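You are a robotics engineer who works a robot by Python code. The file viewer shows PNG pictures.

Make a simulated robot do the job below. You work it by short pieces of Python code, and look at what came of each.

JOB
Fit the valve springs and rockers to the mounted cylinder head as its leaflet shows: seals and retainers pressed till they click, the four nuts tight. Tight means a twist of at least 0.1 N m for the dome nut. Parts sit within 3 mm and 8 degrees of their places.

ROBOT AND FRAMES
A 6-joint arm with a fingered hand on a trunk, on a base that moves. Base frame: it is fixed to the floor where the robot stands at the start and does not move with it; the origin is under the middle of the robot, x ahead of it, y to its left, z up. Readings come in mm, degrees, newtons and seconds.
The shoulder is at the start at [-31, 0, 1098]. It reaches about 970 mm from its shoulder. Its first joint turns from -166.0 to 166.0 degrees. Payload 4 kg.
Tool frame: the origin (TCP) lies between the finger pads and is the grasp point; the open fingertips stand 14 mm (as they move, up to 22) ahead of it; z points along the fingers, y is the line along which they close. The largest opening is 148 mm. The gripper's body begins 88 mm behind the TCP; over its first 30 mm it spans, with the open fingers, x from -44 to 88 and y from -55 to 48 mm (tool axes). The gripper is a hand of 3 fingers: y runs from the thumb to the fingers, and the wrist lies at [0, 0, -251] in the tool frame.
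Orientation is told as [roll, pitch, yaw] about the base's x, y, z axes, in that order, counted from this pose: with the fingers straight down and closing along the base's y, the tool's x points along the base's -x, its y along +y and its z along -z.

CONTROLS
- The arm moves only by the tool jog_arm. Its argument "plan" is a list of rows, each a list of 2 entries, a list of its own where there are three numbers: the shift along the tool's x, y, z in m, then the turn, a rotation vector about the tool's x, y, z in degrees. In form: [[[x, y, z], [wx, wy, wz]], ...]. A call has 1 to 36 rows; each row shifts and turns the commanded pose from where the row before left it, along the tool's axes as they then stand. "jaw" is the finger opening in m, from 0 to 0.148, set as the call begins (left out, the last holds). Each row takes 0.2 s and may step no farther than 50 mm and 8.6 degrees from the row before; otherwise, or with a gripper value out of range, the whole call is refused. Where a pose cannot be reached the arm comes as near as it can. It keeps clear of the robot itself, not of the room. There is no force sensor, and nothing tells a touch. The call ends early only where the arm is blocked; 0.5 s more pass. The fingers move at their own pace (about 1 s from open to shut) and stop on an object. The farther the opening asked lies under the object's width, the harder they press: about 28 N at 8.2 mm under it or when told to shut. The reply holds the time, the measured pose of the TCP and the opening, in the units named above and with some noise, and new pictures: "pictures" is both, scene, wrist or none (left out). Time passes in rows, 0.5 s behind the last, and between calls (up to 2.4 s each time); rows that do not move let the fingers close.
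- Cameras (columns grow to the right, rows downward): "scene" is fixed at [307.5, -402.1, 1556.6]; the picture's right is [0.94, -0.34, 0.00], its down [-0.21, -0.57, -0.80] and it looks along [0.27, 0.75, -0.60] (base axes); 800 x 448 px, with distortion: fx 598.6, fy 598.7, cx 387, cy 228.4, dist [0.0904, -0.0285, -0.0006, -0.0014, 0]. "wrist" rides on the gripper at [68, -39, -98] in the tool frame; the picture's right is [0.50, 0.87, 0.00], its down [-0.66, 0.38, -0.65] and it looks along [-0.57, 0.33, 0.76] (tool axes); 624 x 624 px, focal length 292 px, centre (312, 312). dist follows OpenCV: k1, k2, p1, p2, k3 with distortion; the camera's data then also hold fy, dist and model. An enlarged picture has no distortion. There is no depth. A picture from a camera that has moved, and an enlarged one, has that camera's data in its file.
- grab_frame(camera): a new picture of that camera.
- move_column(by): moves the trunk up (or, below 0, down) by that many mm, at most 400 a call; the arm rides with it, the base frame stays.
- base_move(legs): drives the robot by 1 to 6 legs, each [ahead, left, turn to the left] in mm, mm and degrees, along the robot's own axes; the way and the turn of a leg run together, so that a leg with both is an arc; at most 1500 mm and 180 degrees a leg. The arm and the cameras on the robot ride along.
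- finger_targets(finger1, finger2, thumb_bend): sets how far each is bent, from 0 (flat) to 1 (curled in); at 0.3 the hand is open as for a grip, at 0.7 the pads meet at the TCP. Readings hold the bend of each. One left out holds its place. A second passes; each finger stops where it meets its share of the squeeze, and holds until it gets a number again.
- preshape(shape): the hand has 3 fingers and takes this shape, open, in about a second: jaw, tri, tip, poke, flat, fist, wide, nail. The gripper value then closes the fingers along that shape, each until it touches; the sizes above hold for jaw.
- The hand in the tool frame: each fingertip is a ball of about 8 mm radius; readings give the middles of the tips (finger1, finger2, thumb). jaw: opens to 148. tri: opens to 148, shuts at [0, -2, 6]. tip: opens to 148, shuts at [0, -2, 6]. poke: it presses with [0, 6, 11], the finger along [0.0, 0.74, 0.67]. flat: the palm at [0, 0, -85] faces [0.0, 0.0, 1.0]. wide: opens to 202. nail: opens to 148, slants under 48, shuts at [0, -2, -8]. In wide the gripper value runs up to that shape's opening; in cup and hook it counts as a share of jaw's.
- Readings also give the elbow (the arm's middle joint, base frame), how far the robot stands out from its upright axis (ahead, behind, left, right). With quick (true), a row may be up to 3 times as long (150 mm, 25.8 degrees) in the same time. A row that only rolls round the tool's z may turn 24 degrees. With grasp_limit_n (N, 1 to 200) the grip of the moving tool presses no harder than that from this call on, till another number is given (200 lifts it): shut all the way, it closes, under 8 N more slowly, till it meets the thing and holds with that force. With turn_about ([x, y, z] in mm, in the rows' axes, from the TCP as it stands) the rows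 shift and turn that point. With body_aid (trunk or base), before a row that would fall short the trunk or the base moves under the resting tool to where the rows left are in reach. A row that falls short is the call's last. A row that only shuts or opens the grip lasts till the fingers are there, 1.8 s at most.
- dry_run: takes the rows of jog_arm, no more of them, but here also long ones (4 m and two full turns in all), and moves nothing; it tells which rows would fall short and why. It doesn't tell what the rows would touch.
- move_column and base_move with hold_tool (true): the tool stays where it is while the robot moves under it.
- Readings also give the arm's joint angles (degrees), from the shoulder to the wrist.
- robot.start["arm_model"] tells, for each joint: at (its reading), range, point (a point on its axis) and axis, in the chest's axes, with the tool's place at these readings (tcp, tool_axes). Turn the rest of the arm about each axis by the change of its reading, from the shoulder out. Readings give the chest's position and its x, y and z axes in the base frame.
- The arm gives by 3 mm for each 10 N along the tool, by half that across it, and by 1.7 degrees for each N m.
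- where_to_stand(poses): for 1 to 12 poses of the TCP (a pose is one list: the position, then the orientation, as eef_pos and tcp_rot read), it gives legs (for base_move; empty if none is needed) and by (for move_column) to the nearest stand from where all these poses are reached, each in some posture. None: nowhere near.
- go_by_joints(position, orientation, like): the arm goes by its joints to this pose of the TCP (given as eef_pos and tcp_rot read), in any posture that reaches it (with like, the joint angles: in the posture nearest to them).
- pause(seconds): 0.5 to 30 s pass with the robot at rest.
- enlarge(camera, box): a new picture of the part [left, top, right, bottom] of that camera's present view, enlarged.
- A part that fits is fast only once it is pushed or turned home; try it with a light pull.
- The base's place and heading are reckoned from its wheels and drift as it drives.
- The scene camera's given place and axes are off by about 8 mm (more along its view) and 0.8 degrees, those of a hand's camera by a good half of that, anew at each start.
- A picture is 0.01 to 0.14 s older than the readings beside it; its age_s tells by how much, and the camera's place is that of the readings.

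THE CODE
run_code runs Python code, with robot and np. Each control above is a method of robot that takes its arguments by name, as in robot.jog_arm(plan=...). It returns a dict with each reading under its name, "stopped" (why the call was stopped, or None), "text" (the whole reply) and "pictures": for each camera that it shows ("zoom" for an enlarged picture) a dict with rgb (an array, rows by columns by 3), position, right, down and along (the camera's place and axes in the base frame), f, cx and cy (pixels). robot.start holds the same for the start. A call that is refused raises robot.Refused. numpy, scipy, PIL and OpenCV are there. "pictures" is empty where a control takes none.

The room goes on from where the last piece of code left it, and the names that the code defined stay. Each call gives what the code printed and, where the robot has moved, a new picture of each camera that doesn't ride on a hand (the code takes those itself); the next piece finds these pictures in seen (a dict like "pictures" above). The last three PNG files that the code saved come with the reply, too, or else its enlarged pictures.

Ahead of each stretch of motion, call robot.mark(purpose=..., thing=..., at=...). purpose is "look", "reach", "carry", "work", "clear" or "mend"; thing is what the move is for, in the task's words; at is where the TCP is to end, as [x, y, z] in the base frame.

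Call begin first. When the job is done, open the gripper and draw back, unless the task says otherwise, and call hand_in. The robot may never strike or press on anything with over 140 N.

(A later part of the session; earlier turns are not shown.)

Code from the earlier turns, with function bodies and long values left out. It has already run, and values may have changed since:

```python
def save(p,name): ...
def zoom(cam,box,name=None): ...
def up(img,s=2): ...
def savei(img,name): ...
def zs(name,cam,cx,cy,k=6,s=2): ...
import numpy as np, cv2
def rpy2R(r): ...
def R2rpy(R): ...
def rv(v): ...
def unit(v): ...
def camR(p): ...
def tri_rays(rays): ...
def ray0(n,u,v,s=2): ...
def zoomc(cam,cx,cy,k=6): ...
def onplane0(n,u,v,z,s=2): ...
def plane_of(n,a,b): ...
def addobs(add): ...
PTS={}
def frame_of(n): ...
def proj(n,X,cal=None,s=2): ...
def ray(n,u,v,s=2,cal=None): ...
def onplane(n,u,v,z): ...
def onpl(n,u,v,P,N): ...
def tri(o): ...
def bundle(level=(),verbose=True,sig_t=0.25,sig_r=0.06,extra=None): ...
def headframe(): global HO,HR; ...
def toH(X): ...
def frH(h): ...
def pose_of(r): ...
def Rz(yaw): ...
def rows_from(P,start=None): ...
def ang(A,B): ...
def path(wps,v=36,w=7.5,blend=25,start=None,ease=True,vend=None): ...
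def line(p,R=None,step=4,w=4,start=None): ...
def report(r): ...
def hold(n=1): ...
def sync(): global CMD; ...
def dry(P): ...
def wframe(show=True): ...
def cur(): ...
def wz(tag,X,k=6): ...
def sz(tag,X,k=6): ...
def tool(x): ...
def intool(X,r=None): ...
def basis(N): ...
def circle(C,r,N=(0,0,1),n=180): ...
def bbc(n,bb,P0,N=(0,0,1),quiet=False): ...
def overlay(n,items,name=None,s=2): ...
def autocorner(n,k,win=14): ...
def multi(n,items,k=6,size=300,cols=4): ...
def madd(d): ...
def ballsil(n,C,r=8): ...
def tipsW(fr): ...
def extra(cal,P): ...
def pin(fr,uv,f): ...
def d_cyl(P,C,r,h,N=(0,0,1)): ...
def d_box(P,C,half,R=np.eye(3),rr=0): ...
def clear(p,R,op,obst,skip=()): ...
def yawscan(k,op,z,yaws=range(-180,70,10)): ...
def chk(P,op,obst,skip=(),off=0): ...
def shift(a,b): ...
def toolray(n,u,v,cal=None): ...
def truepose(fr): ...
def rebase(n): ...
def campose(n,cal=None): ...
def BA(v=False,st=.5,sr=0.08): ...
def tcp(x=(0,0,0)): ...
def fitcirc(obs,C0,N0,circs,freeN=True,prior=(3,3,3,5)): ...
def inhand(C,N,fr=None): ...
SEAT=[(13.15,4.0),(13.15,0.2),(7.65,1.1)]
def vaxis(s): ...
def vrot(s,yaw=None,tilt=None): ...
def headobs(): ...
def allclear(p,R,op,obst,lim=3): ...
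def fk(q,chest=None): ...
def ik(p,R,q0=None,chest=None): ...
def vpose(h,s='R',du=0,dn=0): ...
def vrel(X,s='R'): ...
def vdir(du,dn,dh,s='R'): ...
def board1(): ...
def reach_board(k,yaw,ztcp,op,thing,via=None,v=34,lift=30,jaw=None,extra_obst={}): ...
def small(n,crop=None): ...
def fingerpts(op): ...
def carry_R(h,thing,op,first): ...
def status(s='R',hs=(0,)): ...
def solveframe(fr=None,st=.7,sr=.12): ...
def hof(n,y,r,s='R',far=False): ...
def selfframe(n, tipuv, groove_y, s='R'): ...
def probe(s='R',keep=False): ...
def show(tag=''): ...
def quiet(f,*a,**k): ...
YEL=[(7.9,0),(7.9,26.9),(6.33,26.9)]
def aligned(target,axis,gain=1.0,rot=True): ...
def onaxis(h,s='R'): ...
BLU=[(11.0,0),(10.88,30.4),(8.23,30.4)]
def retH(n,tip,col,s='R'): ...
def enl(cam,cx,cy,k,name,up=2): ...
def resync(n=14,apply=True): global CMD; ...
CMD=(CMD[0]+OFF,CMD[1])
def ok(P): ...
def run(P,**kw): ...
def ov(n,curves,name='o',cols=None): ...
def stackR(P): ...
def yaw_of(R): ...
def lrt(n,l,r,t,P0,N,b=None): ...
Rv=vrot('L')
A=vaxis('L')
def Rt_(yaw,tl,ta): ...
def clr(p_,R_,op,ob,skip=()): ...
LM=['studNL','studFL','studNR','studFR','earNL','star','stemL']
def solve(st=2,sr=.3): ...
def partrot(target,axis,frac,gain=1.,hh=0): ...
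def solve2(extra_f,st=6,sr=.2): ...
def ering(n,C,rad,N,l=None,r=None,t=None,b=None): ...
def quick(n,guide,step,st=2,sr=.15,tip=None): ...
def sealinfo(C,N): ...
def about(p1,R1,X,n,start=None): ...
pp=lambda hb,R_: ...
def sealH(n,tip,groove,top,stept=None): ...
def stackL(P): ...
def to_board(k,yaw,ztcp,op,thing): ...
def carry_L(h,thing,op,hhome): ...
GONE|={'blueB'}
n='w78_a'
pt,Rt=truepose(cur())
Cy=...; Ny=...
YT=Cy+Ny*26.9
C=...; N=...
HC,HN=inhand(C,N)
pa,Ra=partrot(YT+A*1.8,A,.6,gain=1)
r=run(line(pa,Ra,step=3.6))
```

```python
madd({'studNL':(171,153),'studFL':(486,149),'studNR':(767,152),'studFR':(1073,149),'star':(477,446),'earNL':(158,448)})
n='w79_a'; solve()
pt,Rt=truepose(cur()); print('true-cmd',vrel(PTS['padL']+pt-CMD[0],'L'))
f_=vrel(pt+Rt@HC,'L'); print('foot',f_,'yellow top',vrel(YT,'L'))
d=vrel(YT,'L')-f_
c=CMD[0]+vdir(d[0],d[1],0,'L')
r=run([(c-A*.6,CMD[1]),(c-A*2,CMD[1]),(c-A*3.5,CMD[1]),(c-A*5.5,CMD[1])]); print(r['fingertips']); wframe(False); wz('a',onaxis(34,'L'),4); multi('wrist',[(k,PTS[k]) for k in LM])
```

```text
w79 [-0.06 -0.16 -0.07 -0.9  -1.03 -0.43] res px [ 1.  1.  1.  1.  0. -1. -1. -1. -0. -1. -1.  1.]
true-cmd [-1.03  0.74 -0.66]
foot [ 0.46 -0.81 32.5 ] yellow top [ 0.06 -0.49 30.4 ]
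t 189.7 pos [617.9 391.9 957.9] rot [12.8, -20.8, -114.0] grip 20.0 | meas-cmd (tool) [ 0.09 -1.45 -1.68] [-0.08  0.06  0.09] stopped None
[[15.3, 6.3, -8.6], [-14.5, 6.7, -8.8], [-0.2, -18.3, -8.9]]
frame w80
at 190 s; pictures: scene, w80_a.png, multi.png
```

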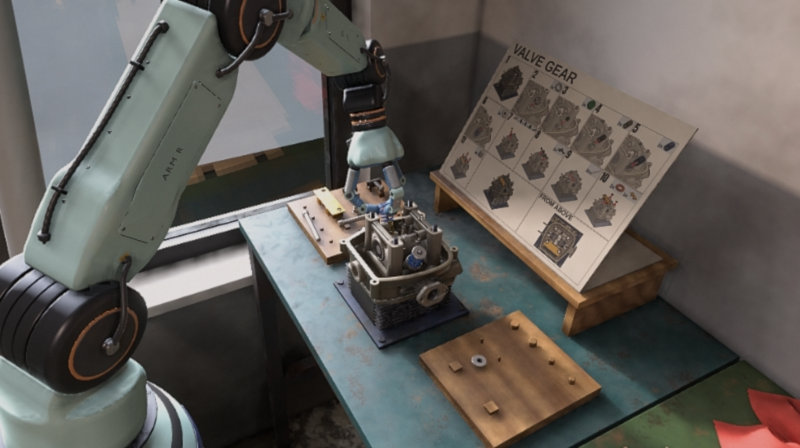

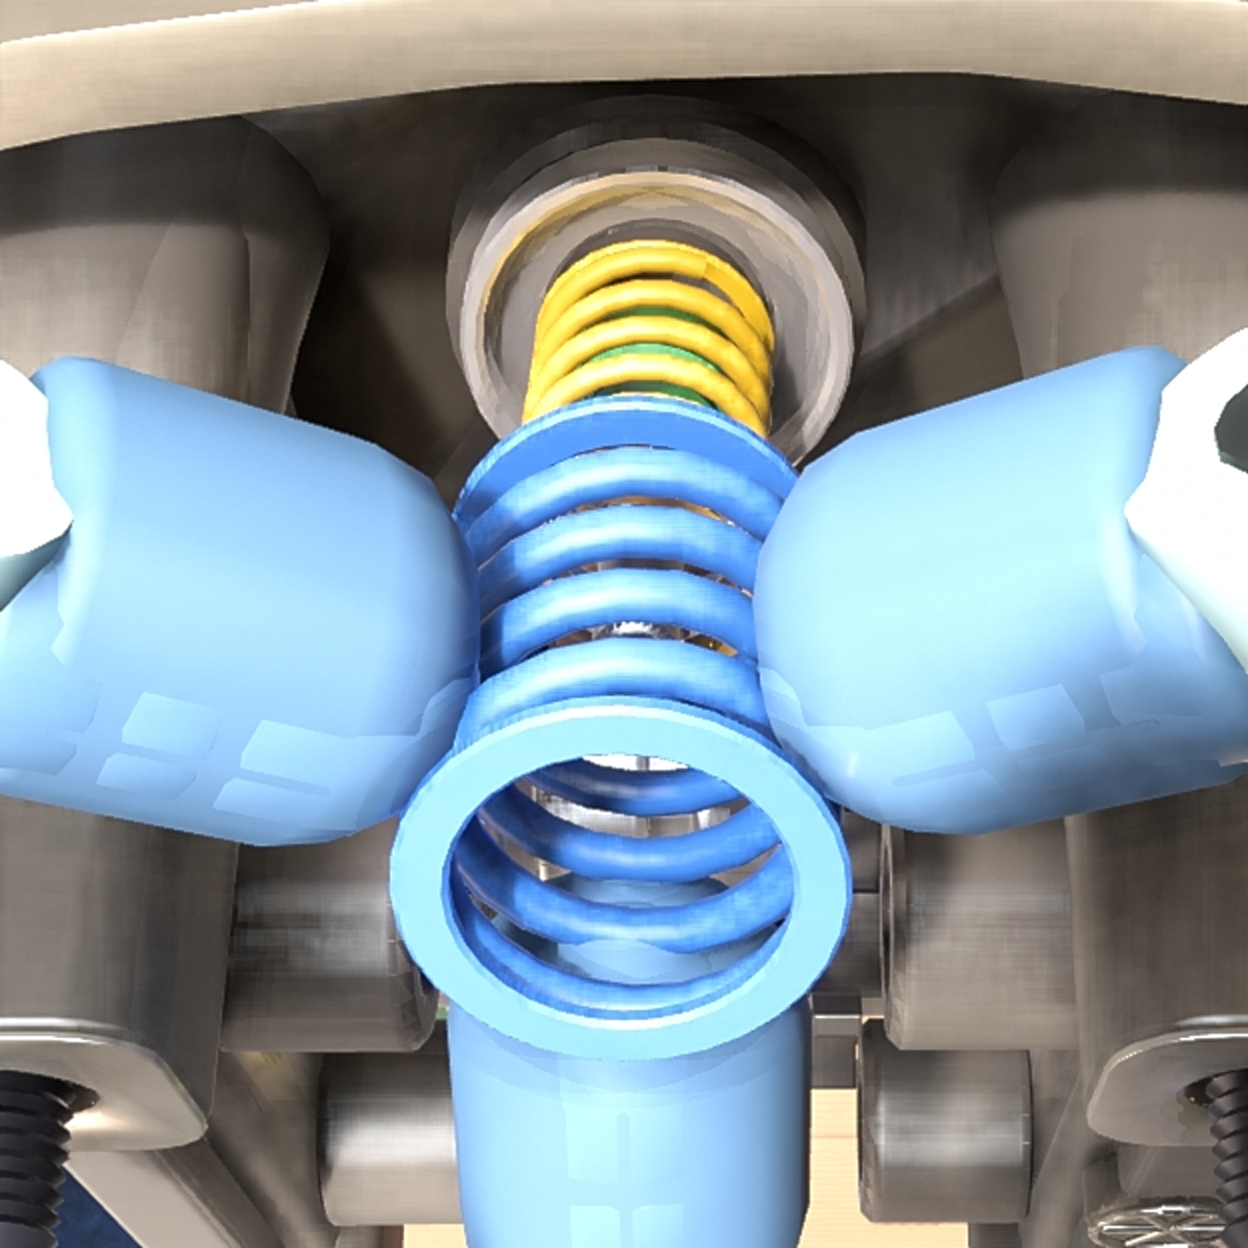

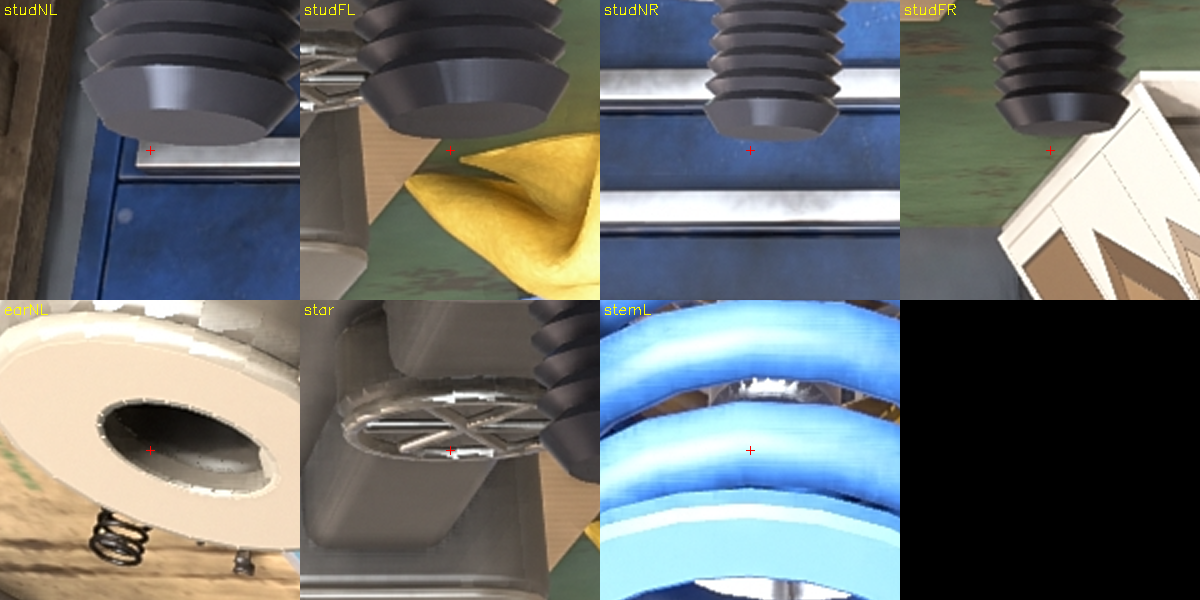

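```python
print(cur())
madd({'studNL':(187,128),'studFL':(468,120),'studNR':(772,133),'studFR':(1063,129),'star':(464,426),'earNL':(187,447)})
n='w80_a'; solve(st=3)
pt,Rt=truepose(cur()); print('true-cmd',vrel(PTS['padL']+pt-CMD[0],'L'))
C,N=fitcirc([(n,0,(640,396)),(n,0,(520,430)),(n,0,(455,512)),(n,0,(750,429)),(n,0,(800,472)),(n,1,(620,716)),(n,1,(394,882)),(n,1,(848,890)),(n,1,(622,1057)),(n,2,(620,755)),(n,2,(442,882)),(n,2,(795,890)),(n,2,(622,1026))],pt+Rt@HC,Rt@HN,BLU,prior=(3,3,1,5))
inhand(C,N); print('foot',vrel(C,'L'),'top',vrel(C+N*30.4,'L'))
ov(n,[circle(C+N*h,r_,N) for r_,h in BLU]+[circle(Cy+Ny*h,r_,Ny) for r_,h in YEL[:2]])
```

```text
w80
w80 [-0.   -0.24 -0.01 -1.17  0.74  1.15] res px [-0.  0.  0. -0.  0. -1. -0.  0.  0. -0.  0.  1.]
true-cmd [-0.84 -0.28  1.45]
res px [-1. -1.  1. -1.  2. -4. -2.  1. -5.  4.  6.  3.  3.] sd [0.13 0.06 0.19 0.16 0.14]
in hand [-0.74 -0.12 13.76] axis [ 0.06 -0.02 -1.  ] tilt 3.6
foot [-0.15 -1.01 30.61] top [-0.01 -2.68 60.96]
at 190 s; pictures: o.png
```

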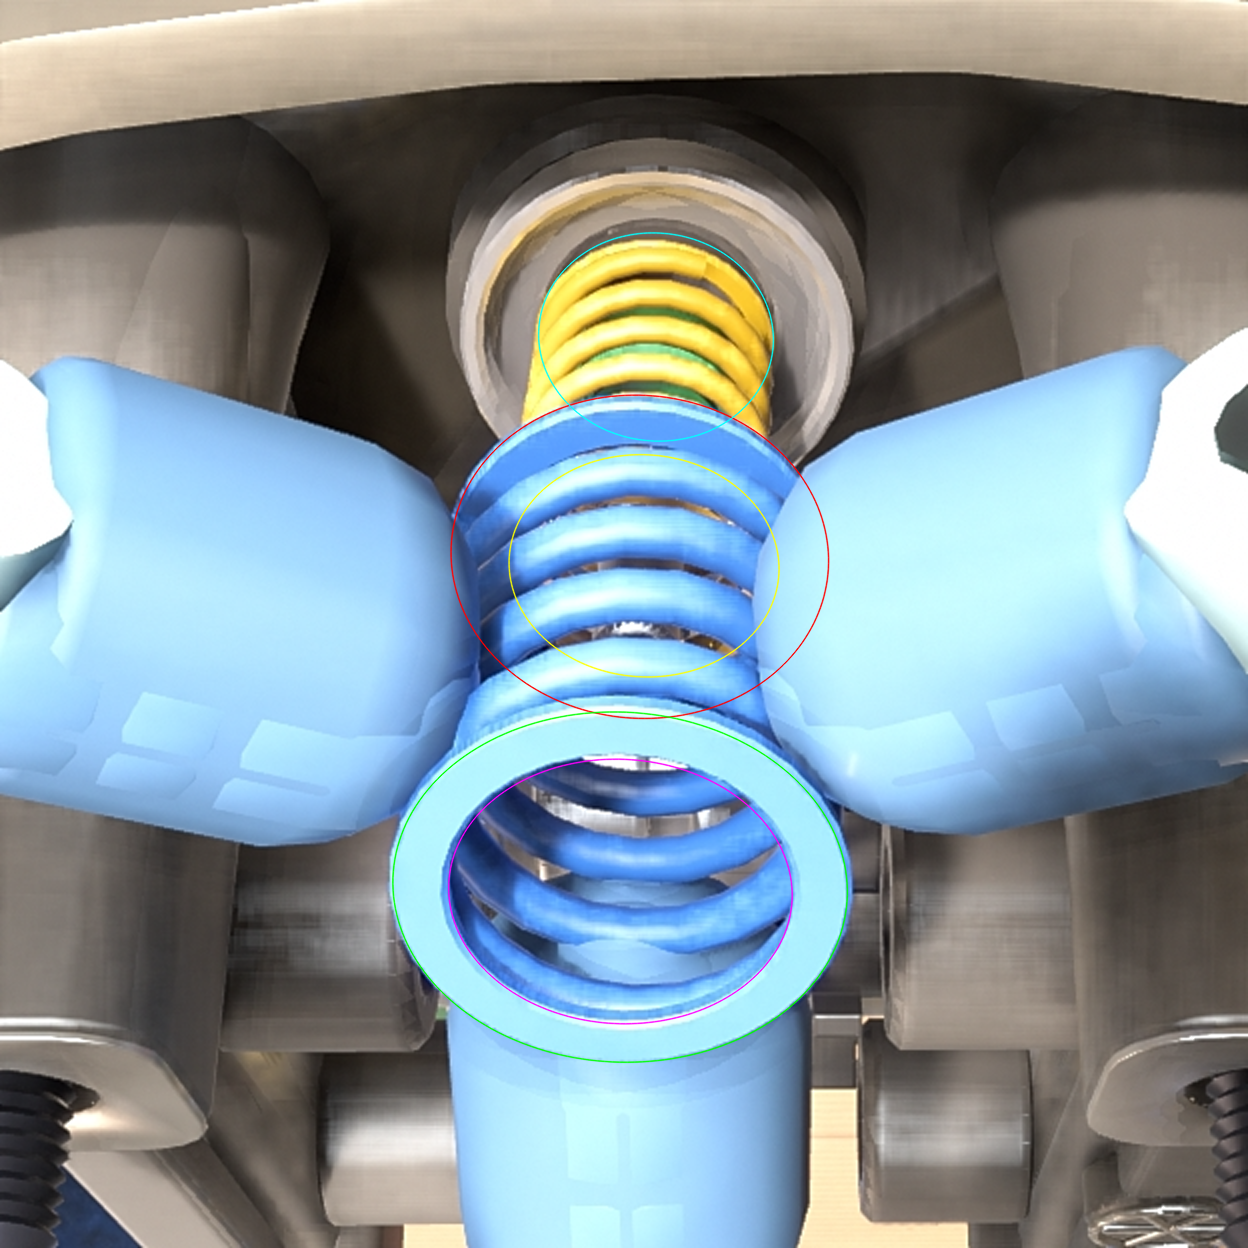

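```python
c=CMD[0].copy()
P=[(c+vdir(0,.3,1.3,'L'),CMD[1]),(c+vdir(0,1.3,1.4,'L'),CMD[1]),(c+vdir(0,2.3,1.2,'L'),CMD[1]),(c+vdir(0,3.0,.6,'L'),CMD[1])]
r=run(P); print(r['fingertips']); wframe(False); wz('a',onaxis(34,'L'),4); multi('wrist',[(k,PTS[k]) for k in LM])
```

```text
t 190.6 pos [616.7 388.1 957.5] rot [12.7, -20.9, -113.9] grip 19.7 | meas-cmd (tool) [-0.87 -2.9   0.79] [-0.02 -0.01 -0.03] stopped None
[[15.3, 6.3, -8.6], [-14.8, 8.2, -8.3], [-0.2, -18.3, -8.9]]
frame w81
at 191 s; pictures: scene, w81_a.png, multi.png
```

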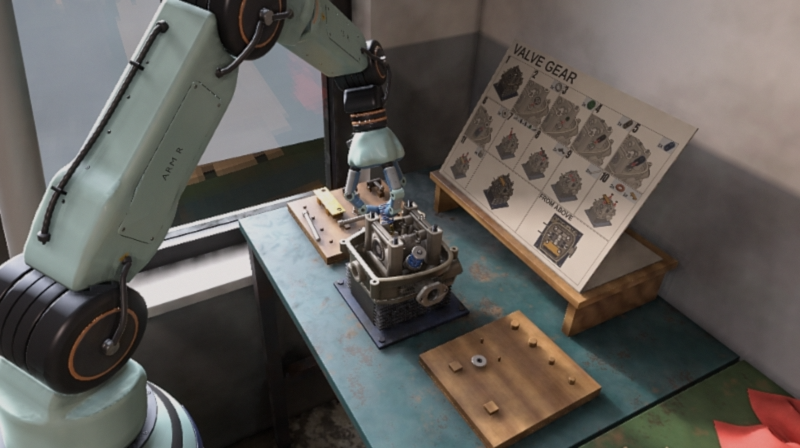

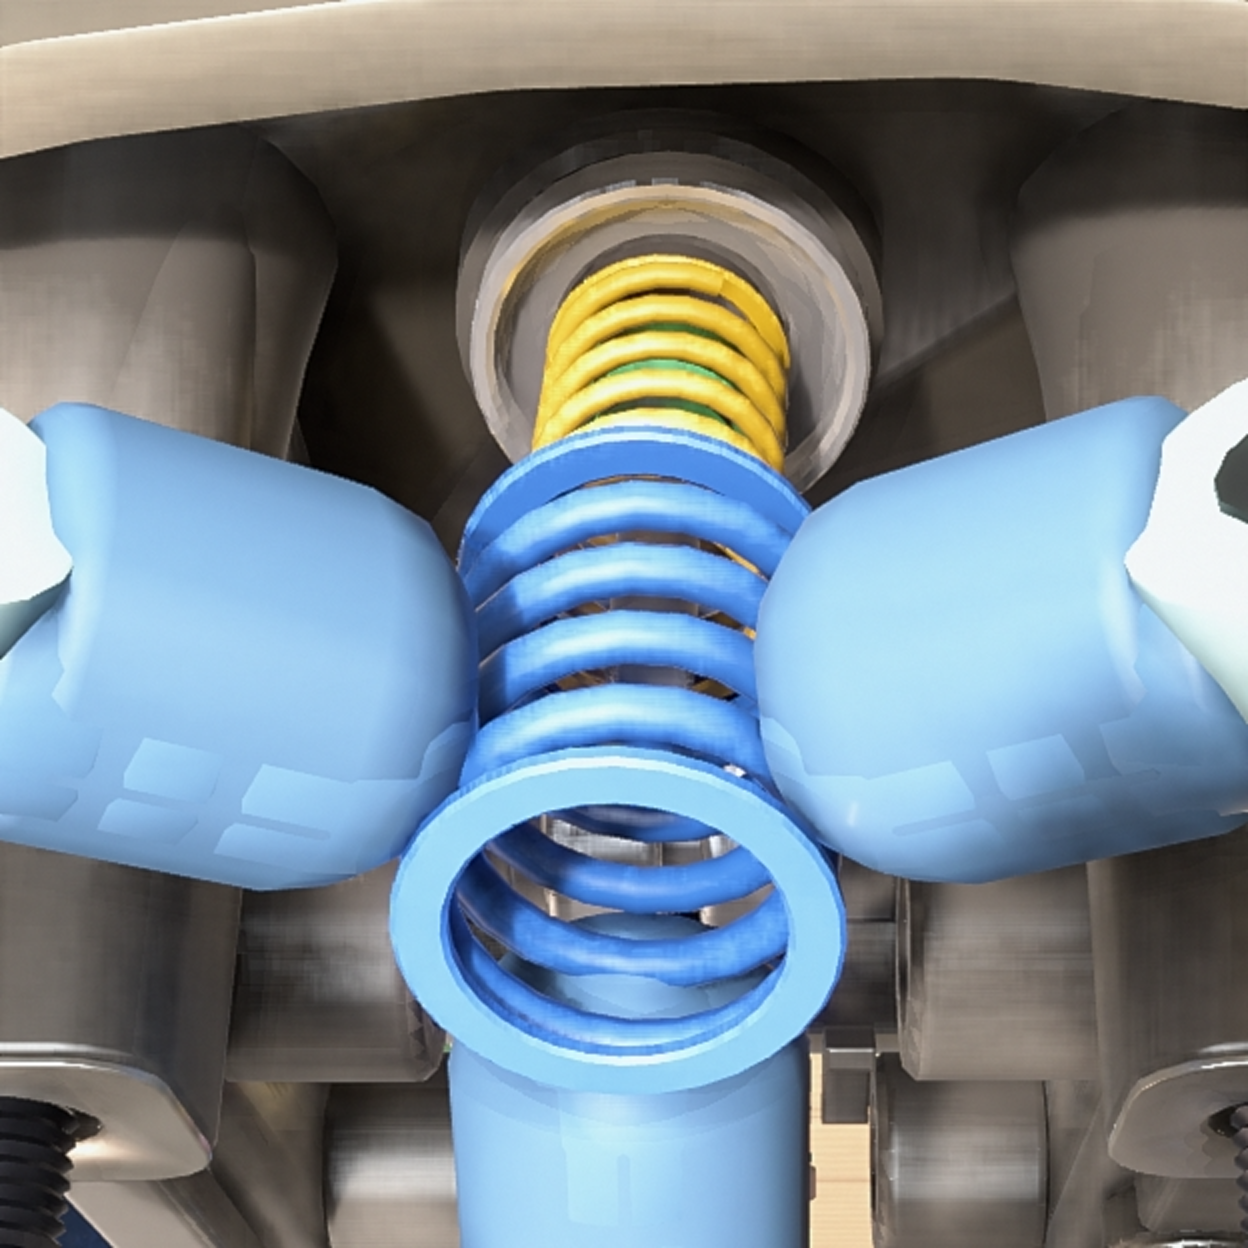

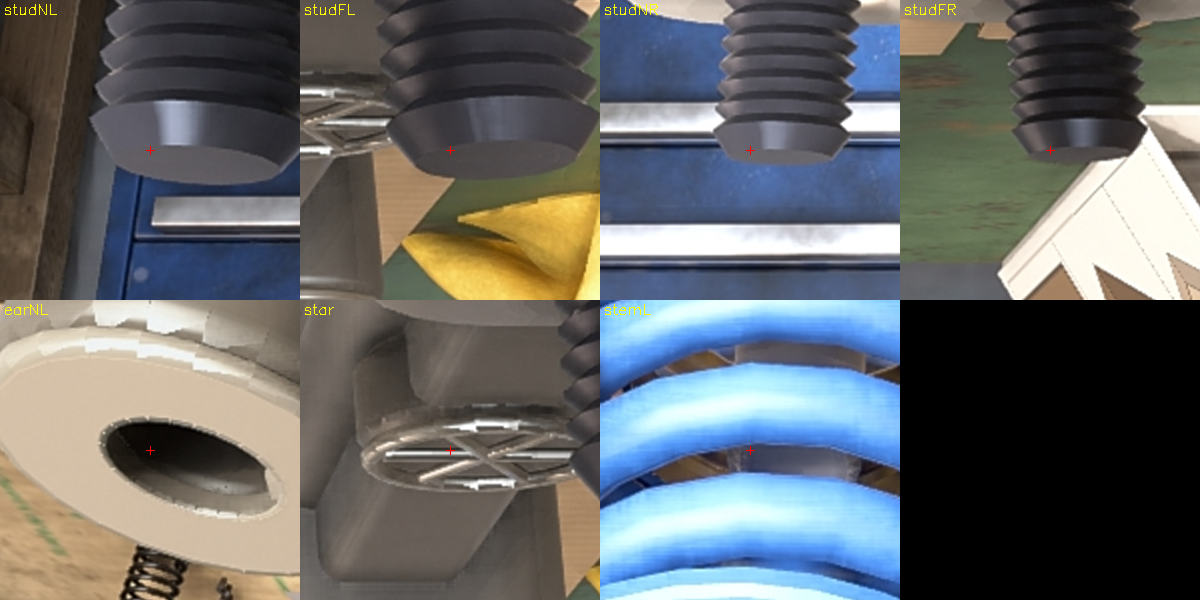

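```python
madd({'studNL':(196,164),'studFL':(496,159),'studNR':(783,157),'studFR':(1080,154),'star':(484,456),'earNL':(190,469)})
n='w81_a'; solve(st=3)
pt,Rt=truepose(cur()); print('true-cmd',vrel(PTS['padL']+pt-CMD[0],'L'))
BLU=[(11.0,0),(10.95,30.4),(8.42,30.4)]
C,N=fitcirc([(n,0,(640,426)),(n,0,(530,456)),(n,0,(462,542)),(n,0,(750,459)),(n,0,(808,513)),(n,1,(618,766)),(n,1,(394,925)),(n,1,(842,933)),(n,1,(620,1092)),(n,2,(618,804)),(n,2,(441,925)),(n,2,(790,933)),(n,2,(620,1061))],pt+Rt@HC,Rt@HN,BLU,prior=(3,3,1,5))
HC,HN=inhand(C,N); print('foot',vrel(C,'L'),'top',vrel(C+N*30.4,'L'))
ov(n,[circle(C+N*h,r_,N) for r_,h in BLU]+[circle(Cy+Ny*h,r_,Ny) for r_,h in YEL[:2]])
```

```text
w81 [-0.05 -0.16 -0.08 -1.6   0.11 -0.5 ] res px [-0.  1.  1.  1.  1.  0. -2. -0.  0. -1.  1. -0.]
true-cmd [-1.58 -0.41 -0.22]
res px [ 1. -0. -0. -1.  0. -3. -1.  1. -2.  2.  4.  1.  1.] sd [0.13 0.06 0.19 0.17 0.14]
in hand [-0.49 -0.16 15.7 ] axis [ 0.01 -0.01 -1.  ] tilt 0.8
foot [-0.81  1.61 27.59] top [-1.08  1.5  57.99]
at 191 s; pictures: o.png
```

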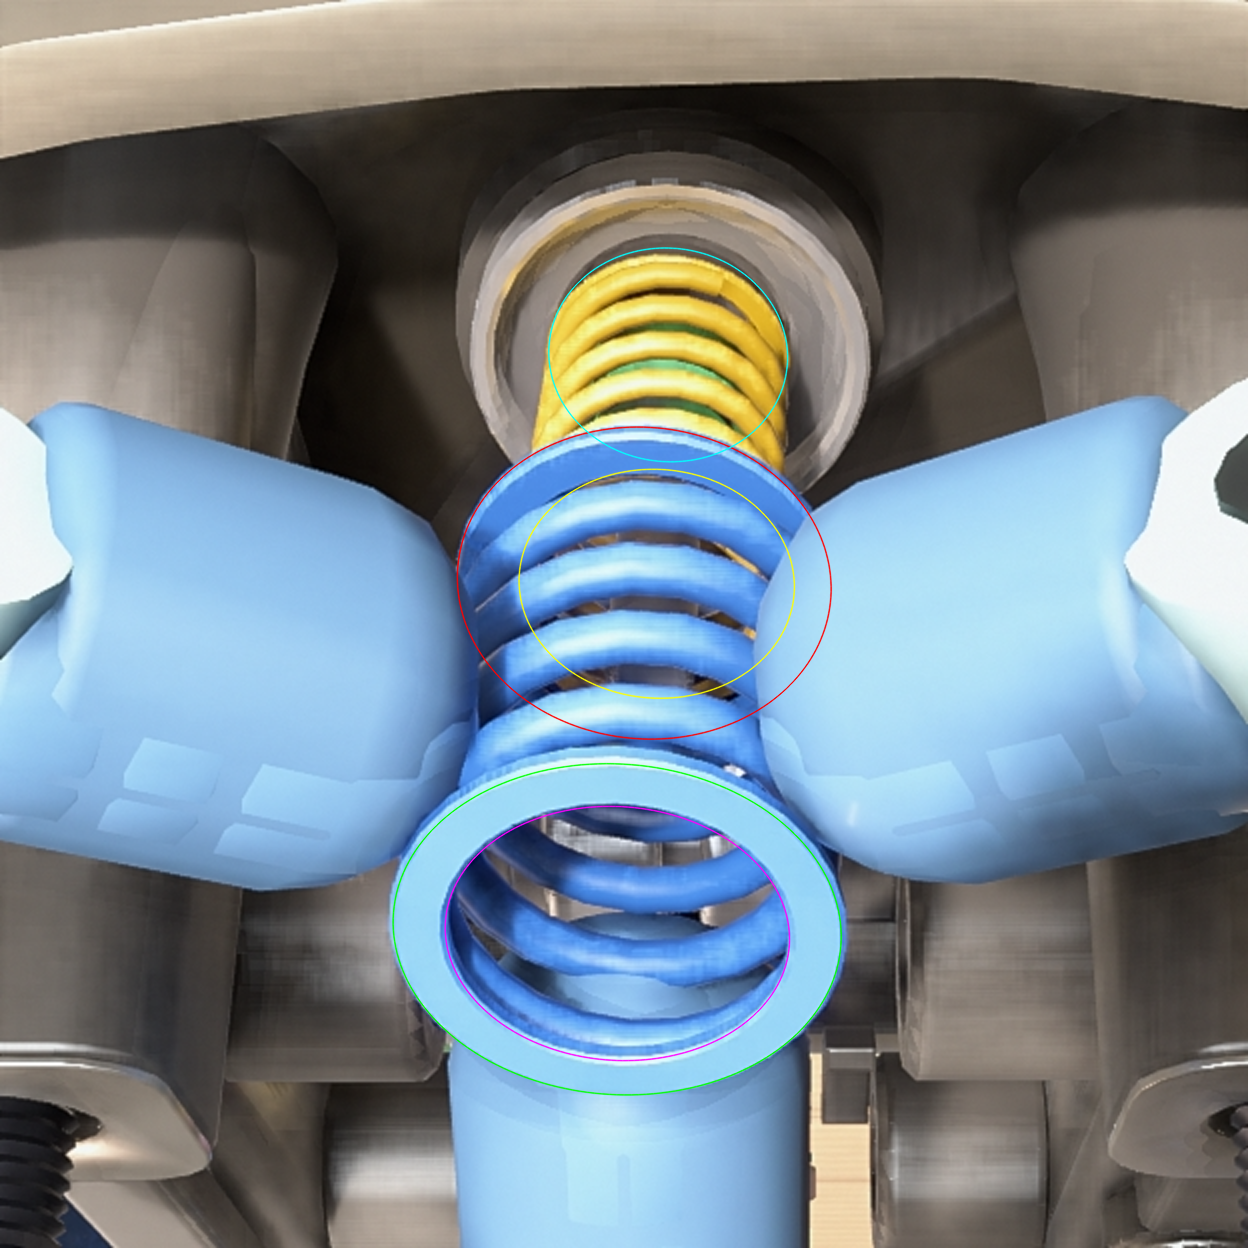

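```python
c=CMD[0].copy(); f_=vrel(C,'L'); dd=np.array([-f_[0]*.8,-f_[1]*.85])
P=[(c+vdir(dd[0]*.5,dd[1]*.5,-1.5,'L'),CMD[1]),(c+vdir(dd[0],dd[1],-4,'L'),CMD[1])]; P+=line(c+vdir(dd[0],dd[1],-(f_[2]-5.5),'L'),CMD[1],step=3.6,start=P[-1])
print(allclear(pt+vdir(dd[0],dd[1],-(f_[2]-1.2),'L'),Rt,20,headobs()))
r=run(P); print(r['fingertips']); wframe(False); wz('a',onaxis(20,'L'),4); multi('wrist',[(k,PTS[k]) for k in LM])
```

```text
['cradleFL:f1.0 2.7']
t 192.8 pos [619.3 379.8 938.2] rot [12.7, -20.8, -113.8] grip 20.5 | meas-cmd (tool) [-1.44 -1.76 -0.19] [-0.06  0.1  -0.1 ] stopped None
[[14.3, 7.6, -7.1], [-14.8, 7.8, -8.4], [-0.2, -18.3, -8.9]]
frame w82
at 193 s; pictures: scene, w82_a.png, multi.png
```

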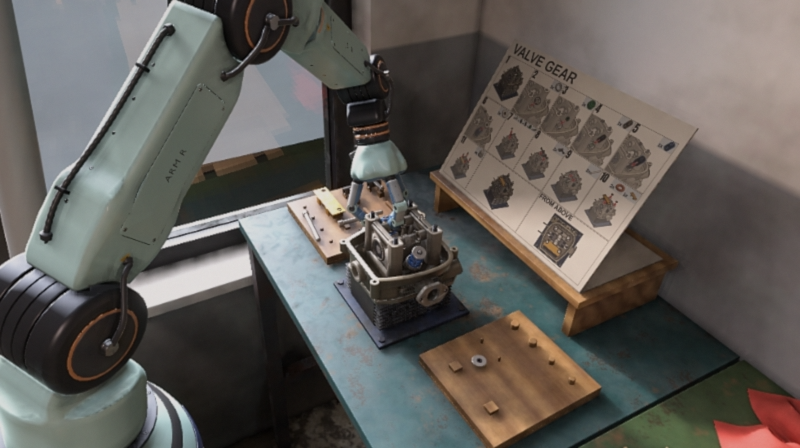

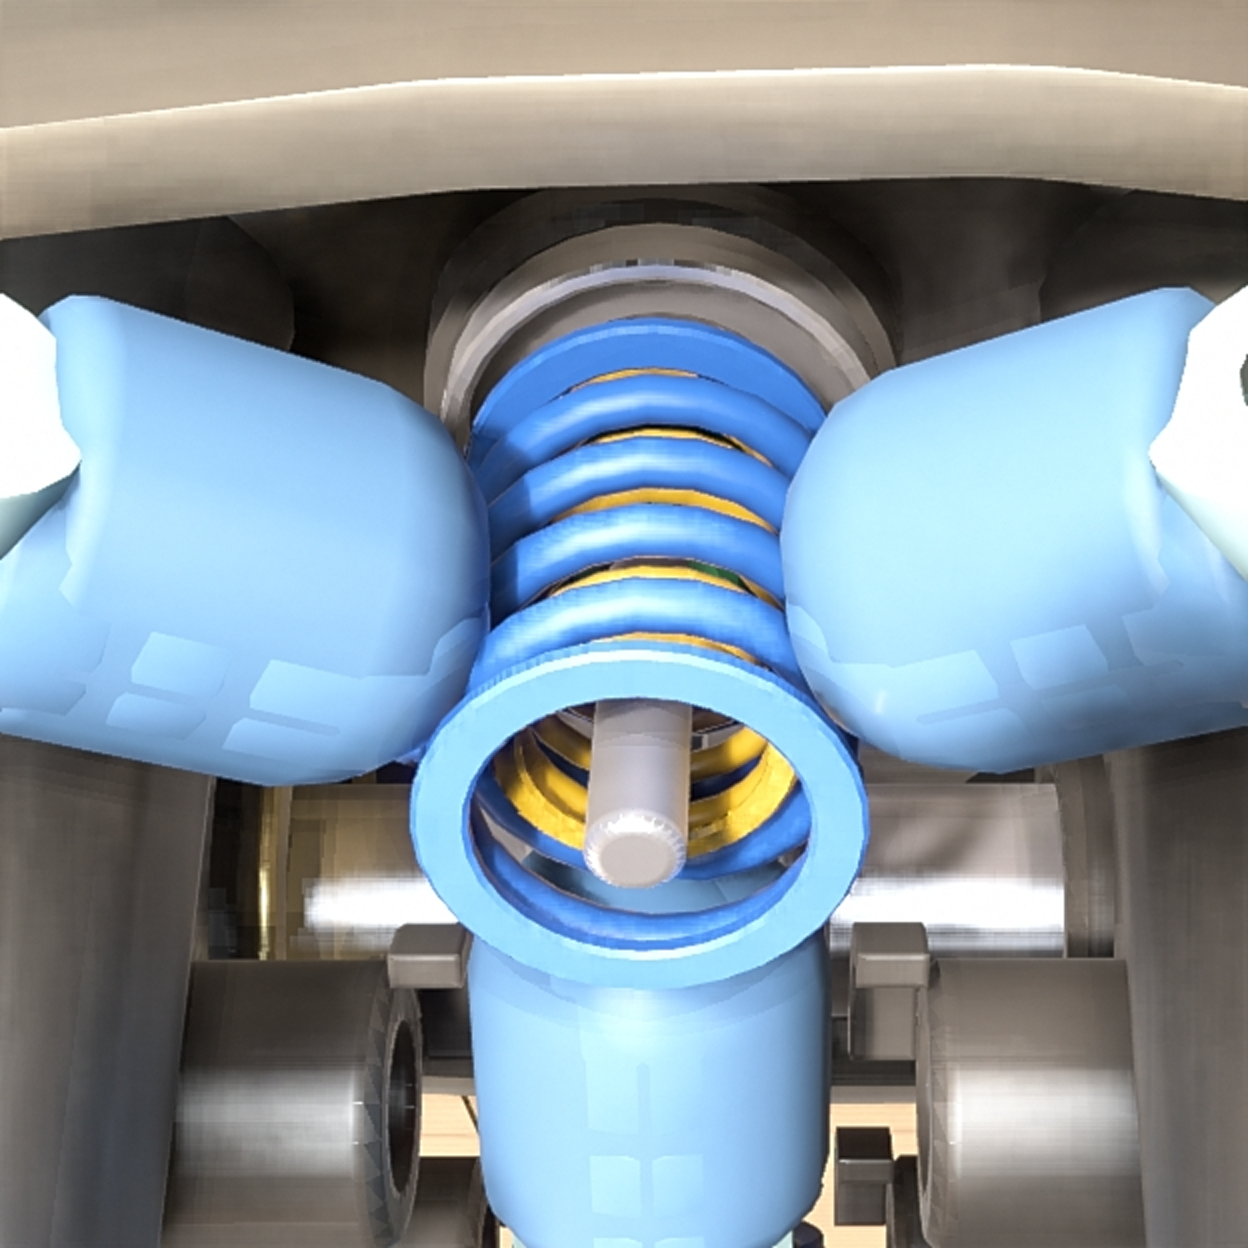

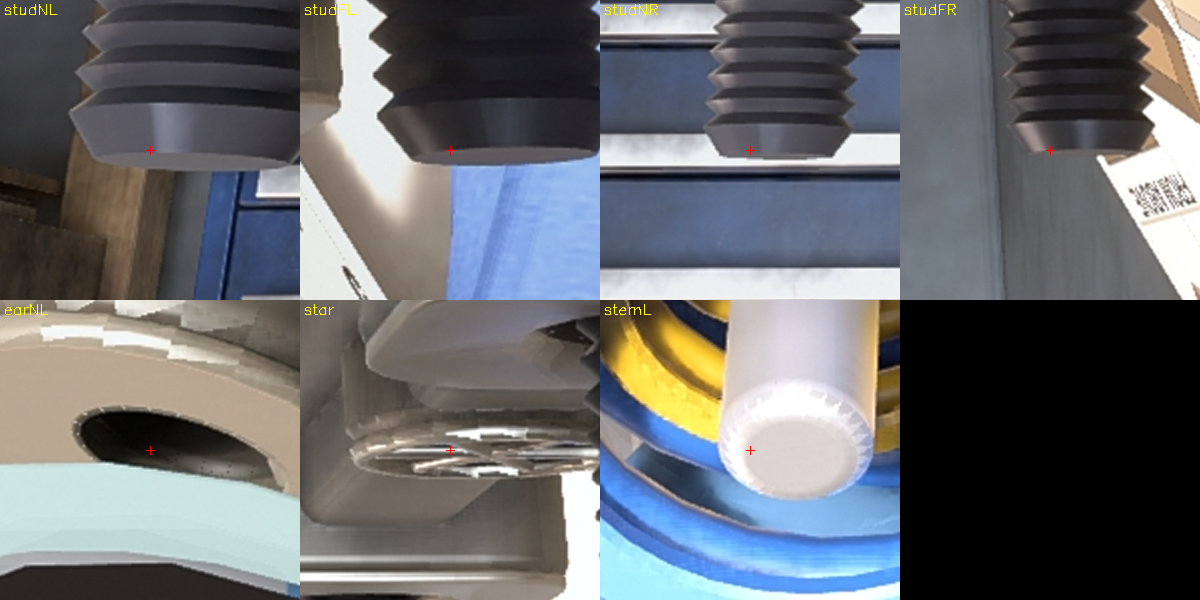

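```python
madd({'studNL':(191,161),'studFL':(509,156),'studNR':(779,157),'studFR':(1083,152),'star':(488,452),'stemL':(795,454)})
n='w82_a'; solve(st=3)
pt,Rt=truepose(cur()); f_=vrel(pt+Rt@HC,'L'); print('foot',f_)
c=CMD[0]+vdir(-f_[0]*.5,0,0,'L')
r=run(line(c-A*(f_[2]-1.1),CMD[1],step=2.2)); wframe(False); wz('a',onaxis(20,'L'),4)
```

```text
w82 [-0.04 -0.17 -0.02 -1.48 -0.87 -0.46] res px [-1. -1. -0.  2.  1.  0. -3. -0.  2. -1.  2.  1.]
foot [-0.04  1.15  5.11]
t 193.5 pos [619.3 379.6 934.5] rot [12.7, -20.8, -113.9] grip 21.1 | meas-cmd (tool) [-0.27 -2.5  -0.75] [-0.02  0.08 -0.01] stopped None
frame w83
at 194 s; pictures: scene, w83_a.png
```

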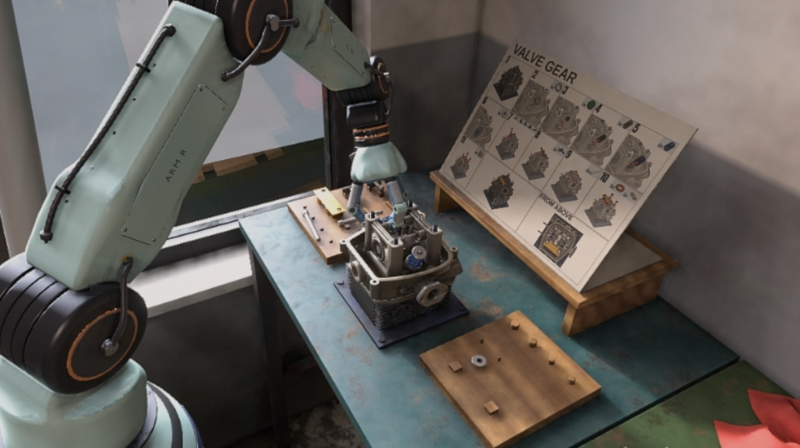

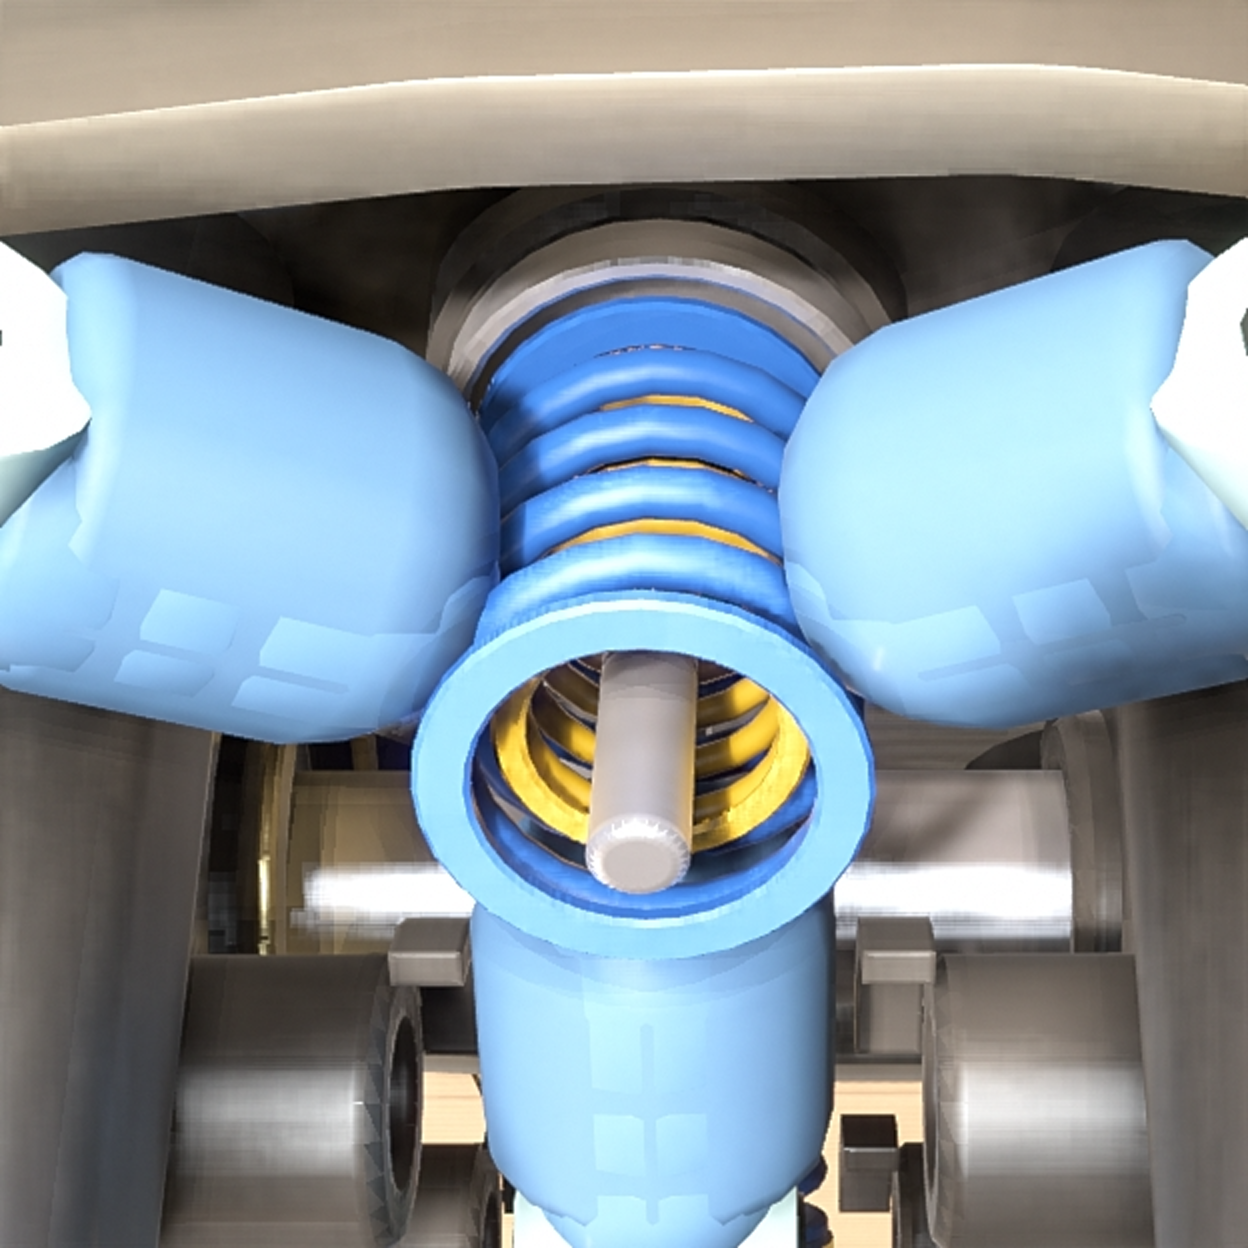

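```python
n='w83_a'; pt,Rt=quick(n,None,None,tip=np.array([638,861]),st=3)
C,N=fitcirc([(n,0,(660,296)),(n,0,(560,318)),(n,0,(485,395)),(n,0,(760,320)),(n,0,(820,375)),(n,1,(642,611)),(n,1,(415,780)),(n,1,(872,787)),(n,1,(645,957)),(n,2,(642,650)),(n,2,(463,780)),(n,2,(819,787)),(n,2,(645,925))],pt+Rt@HC,Rt@HN,BLU,prior=(3,3,2,5))
inhand(C,N); print('foot',vrel(C,'L'),'top',vrel(C+N*30.4,'L'))
Cs,Ns=fitcirc([(n,1,(665,219)),(n,1,(530,252)),(n,1,(800,256)),(n,0,(665,257)),(n,0,(520,297)),(n,0,(810,302))],PTS['padL'],A,SEAT,prior=(1,1,.1,.5)); print('seat',vrel(Cs,'L'))
ov(n,[circle(C+N*h,r_,N) for r_,h in BLU]+[circle(Cs+A*4,11.6,A)])
```

```text
w83 [-0.    0.   -0.01 -1.58  0.02  0.42] [-0.  0.]
tcp [ 0.21  0.45 17.84]
res px [-1. -0. -0.  1. -1. -3. -1.  2. -3.  3.  4.  1.  2.] sd [0.13 0.07 0.19 0.16 0.15]
in hand [-1.13  0.01 13.95] axis [ 0.06 -0.03 -1.  ] tilt 3.9
foot [-0.36  1.31  3.89] top [-0.04 -0.46 34.24]
res px [ 0.  3.  2. -3. -2. -1.] sd [0.1  0.1  0.1  0.46 0.49]
seat [-0.02  0.34  0.01]
at 194 s; pictures: o.png
```

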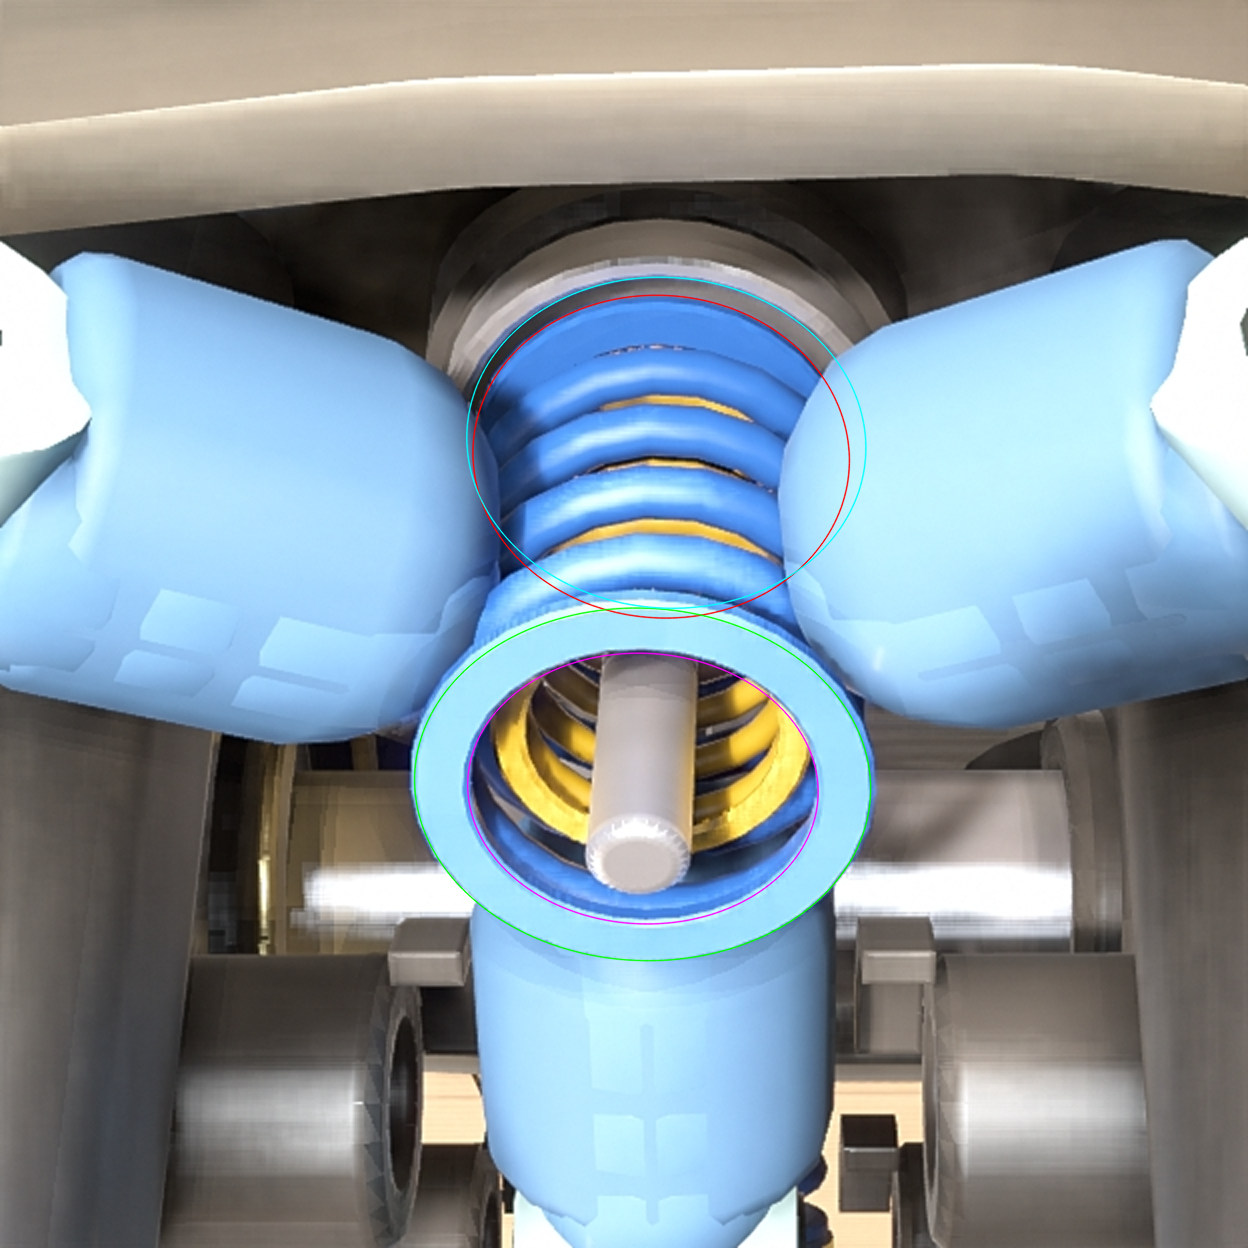

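```python
c=CMD[0].copy()
P=[(c+vdir(0,-.4,1.8,'L'),CMD[1]),(c+vdir(.2,-1.4,2.0,'L'),CMD[1]),(c+vdir(.2,-1.7,1,'L'),CMD[1]),(c+vdir(.2,-1.6,0,'L'),CMD[1])]
r=run(P); print(r['fingertips']); wframe(False); wz('a',onaxis(20,'L'),4)
```

```text
t 195.8 pos [619.2 379.1 932.2] rot [12.7, -20.9, -114.0] grip 20.1 | meas-cmd (tool) [-1.4  -2.27  1.53] [ 0.02 -0.04  0.06] stopped None
[[14.7, 8.4, -8.6], [-14.8, 7.8, -8.4], [-0.2, -18.3, -8.9]]
frame w84
at 196 s; pictures: scene, w84_a.png
```

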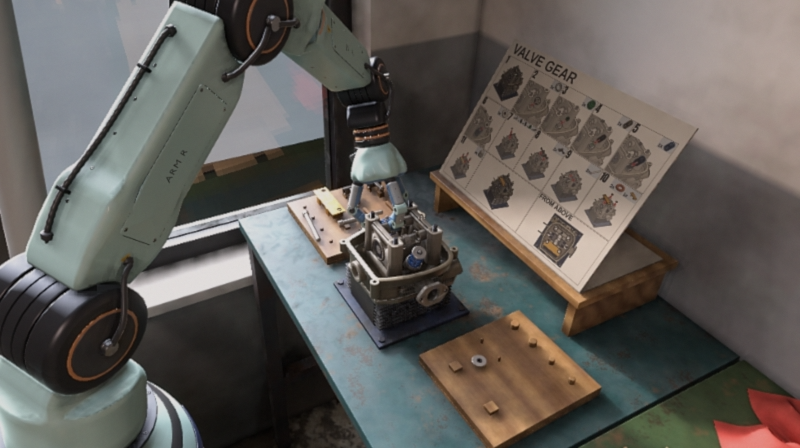

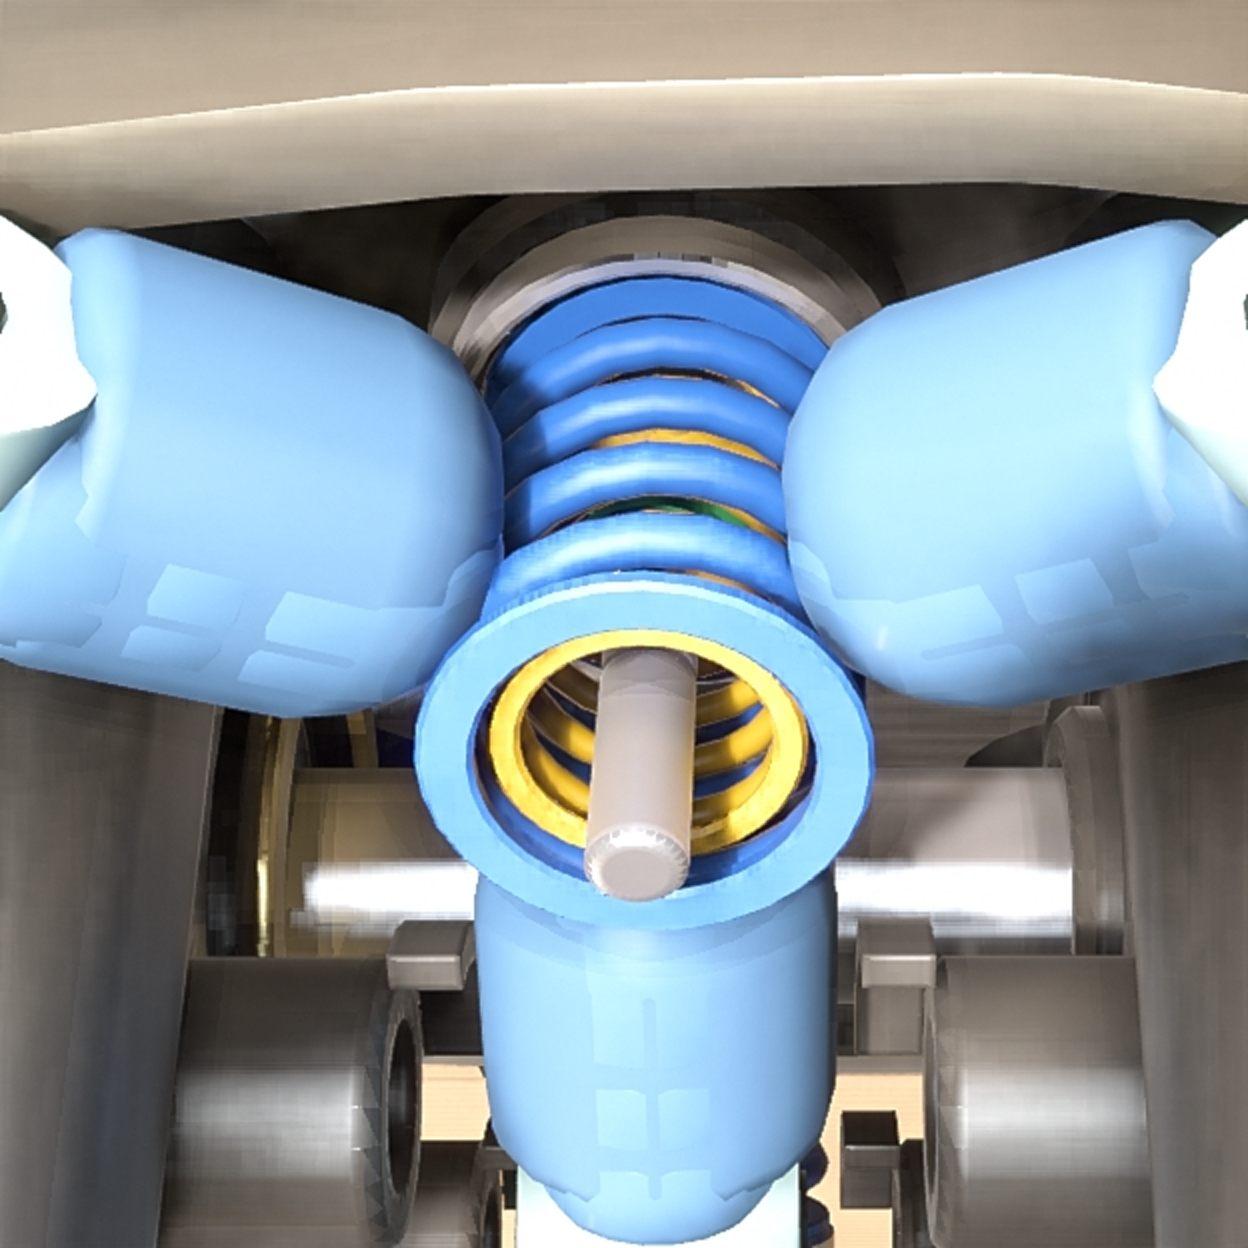

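```python
c=CMD[0].copy()
robot.mark(purpose='clear',thing='outer spring',at=(c+A*34).tolist())
P=hold(2)+path([(c+A*10,CMD[1]),(c+A*34,Rv)],v=16,blend=6)
r=run(P,jaw=0.028); wframe(False); wz('a',onaxis(20,'L'),5); multi('wrist',[(k,PTS[k]) for k in LM])
```

```text
t 197.9 pos [616.1 393.4 964.2] rot [12.8, -21.2, -114.0] grip 28.1 | meas-cmd (tool) [-2.03 -3.03  0.35] [ 0.2  0.1 -0. ] stopped None
frame w85
at 198 s; pictures: scene, w85_a.png, multi.png
```

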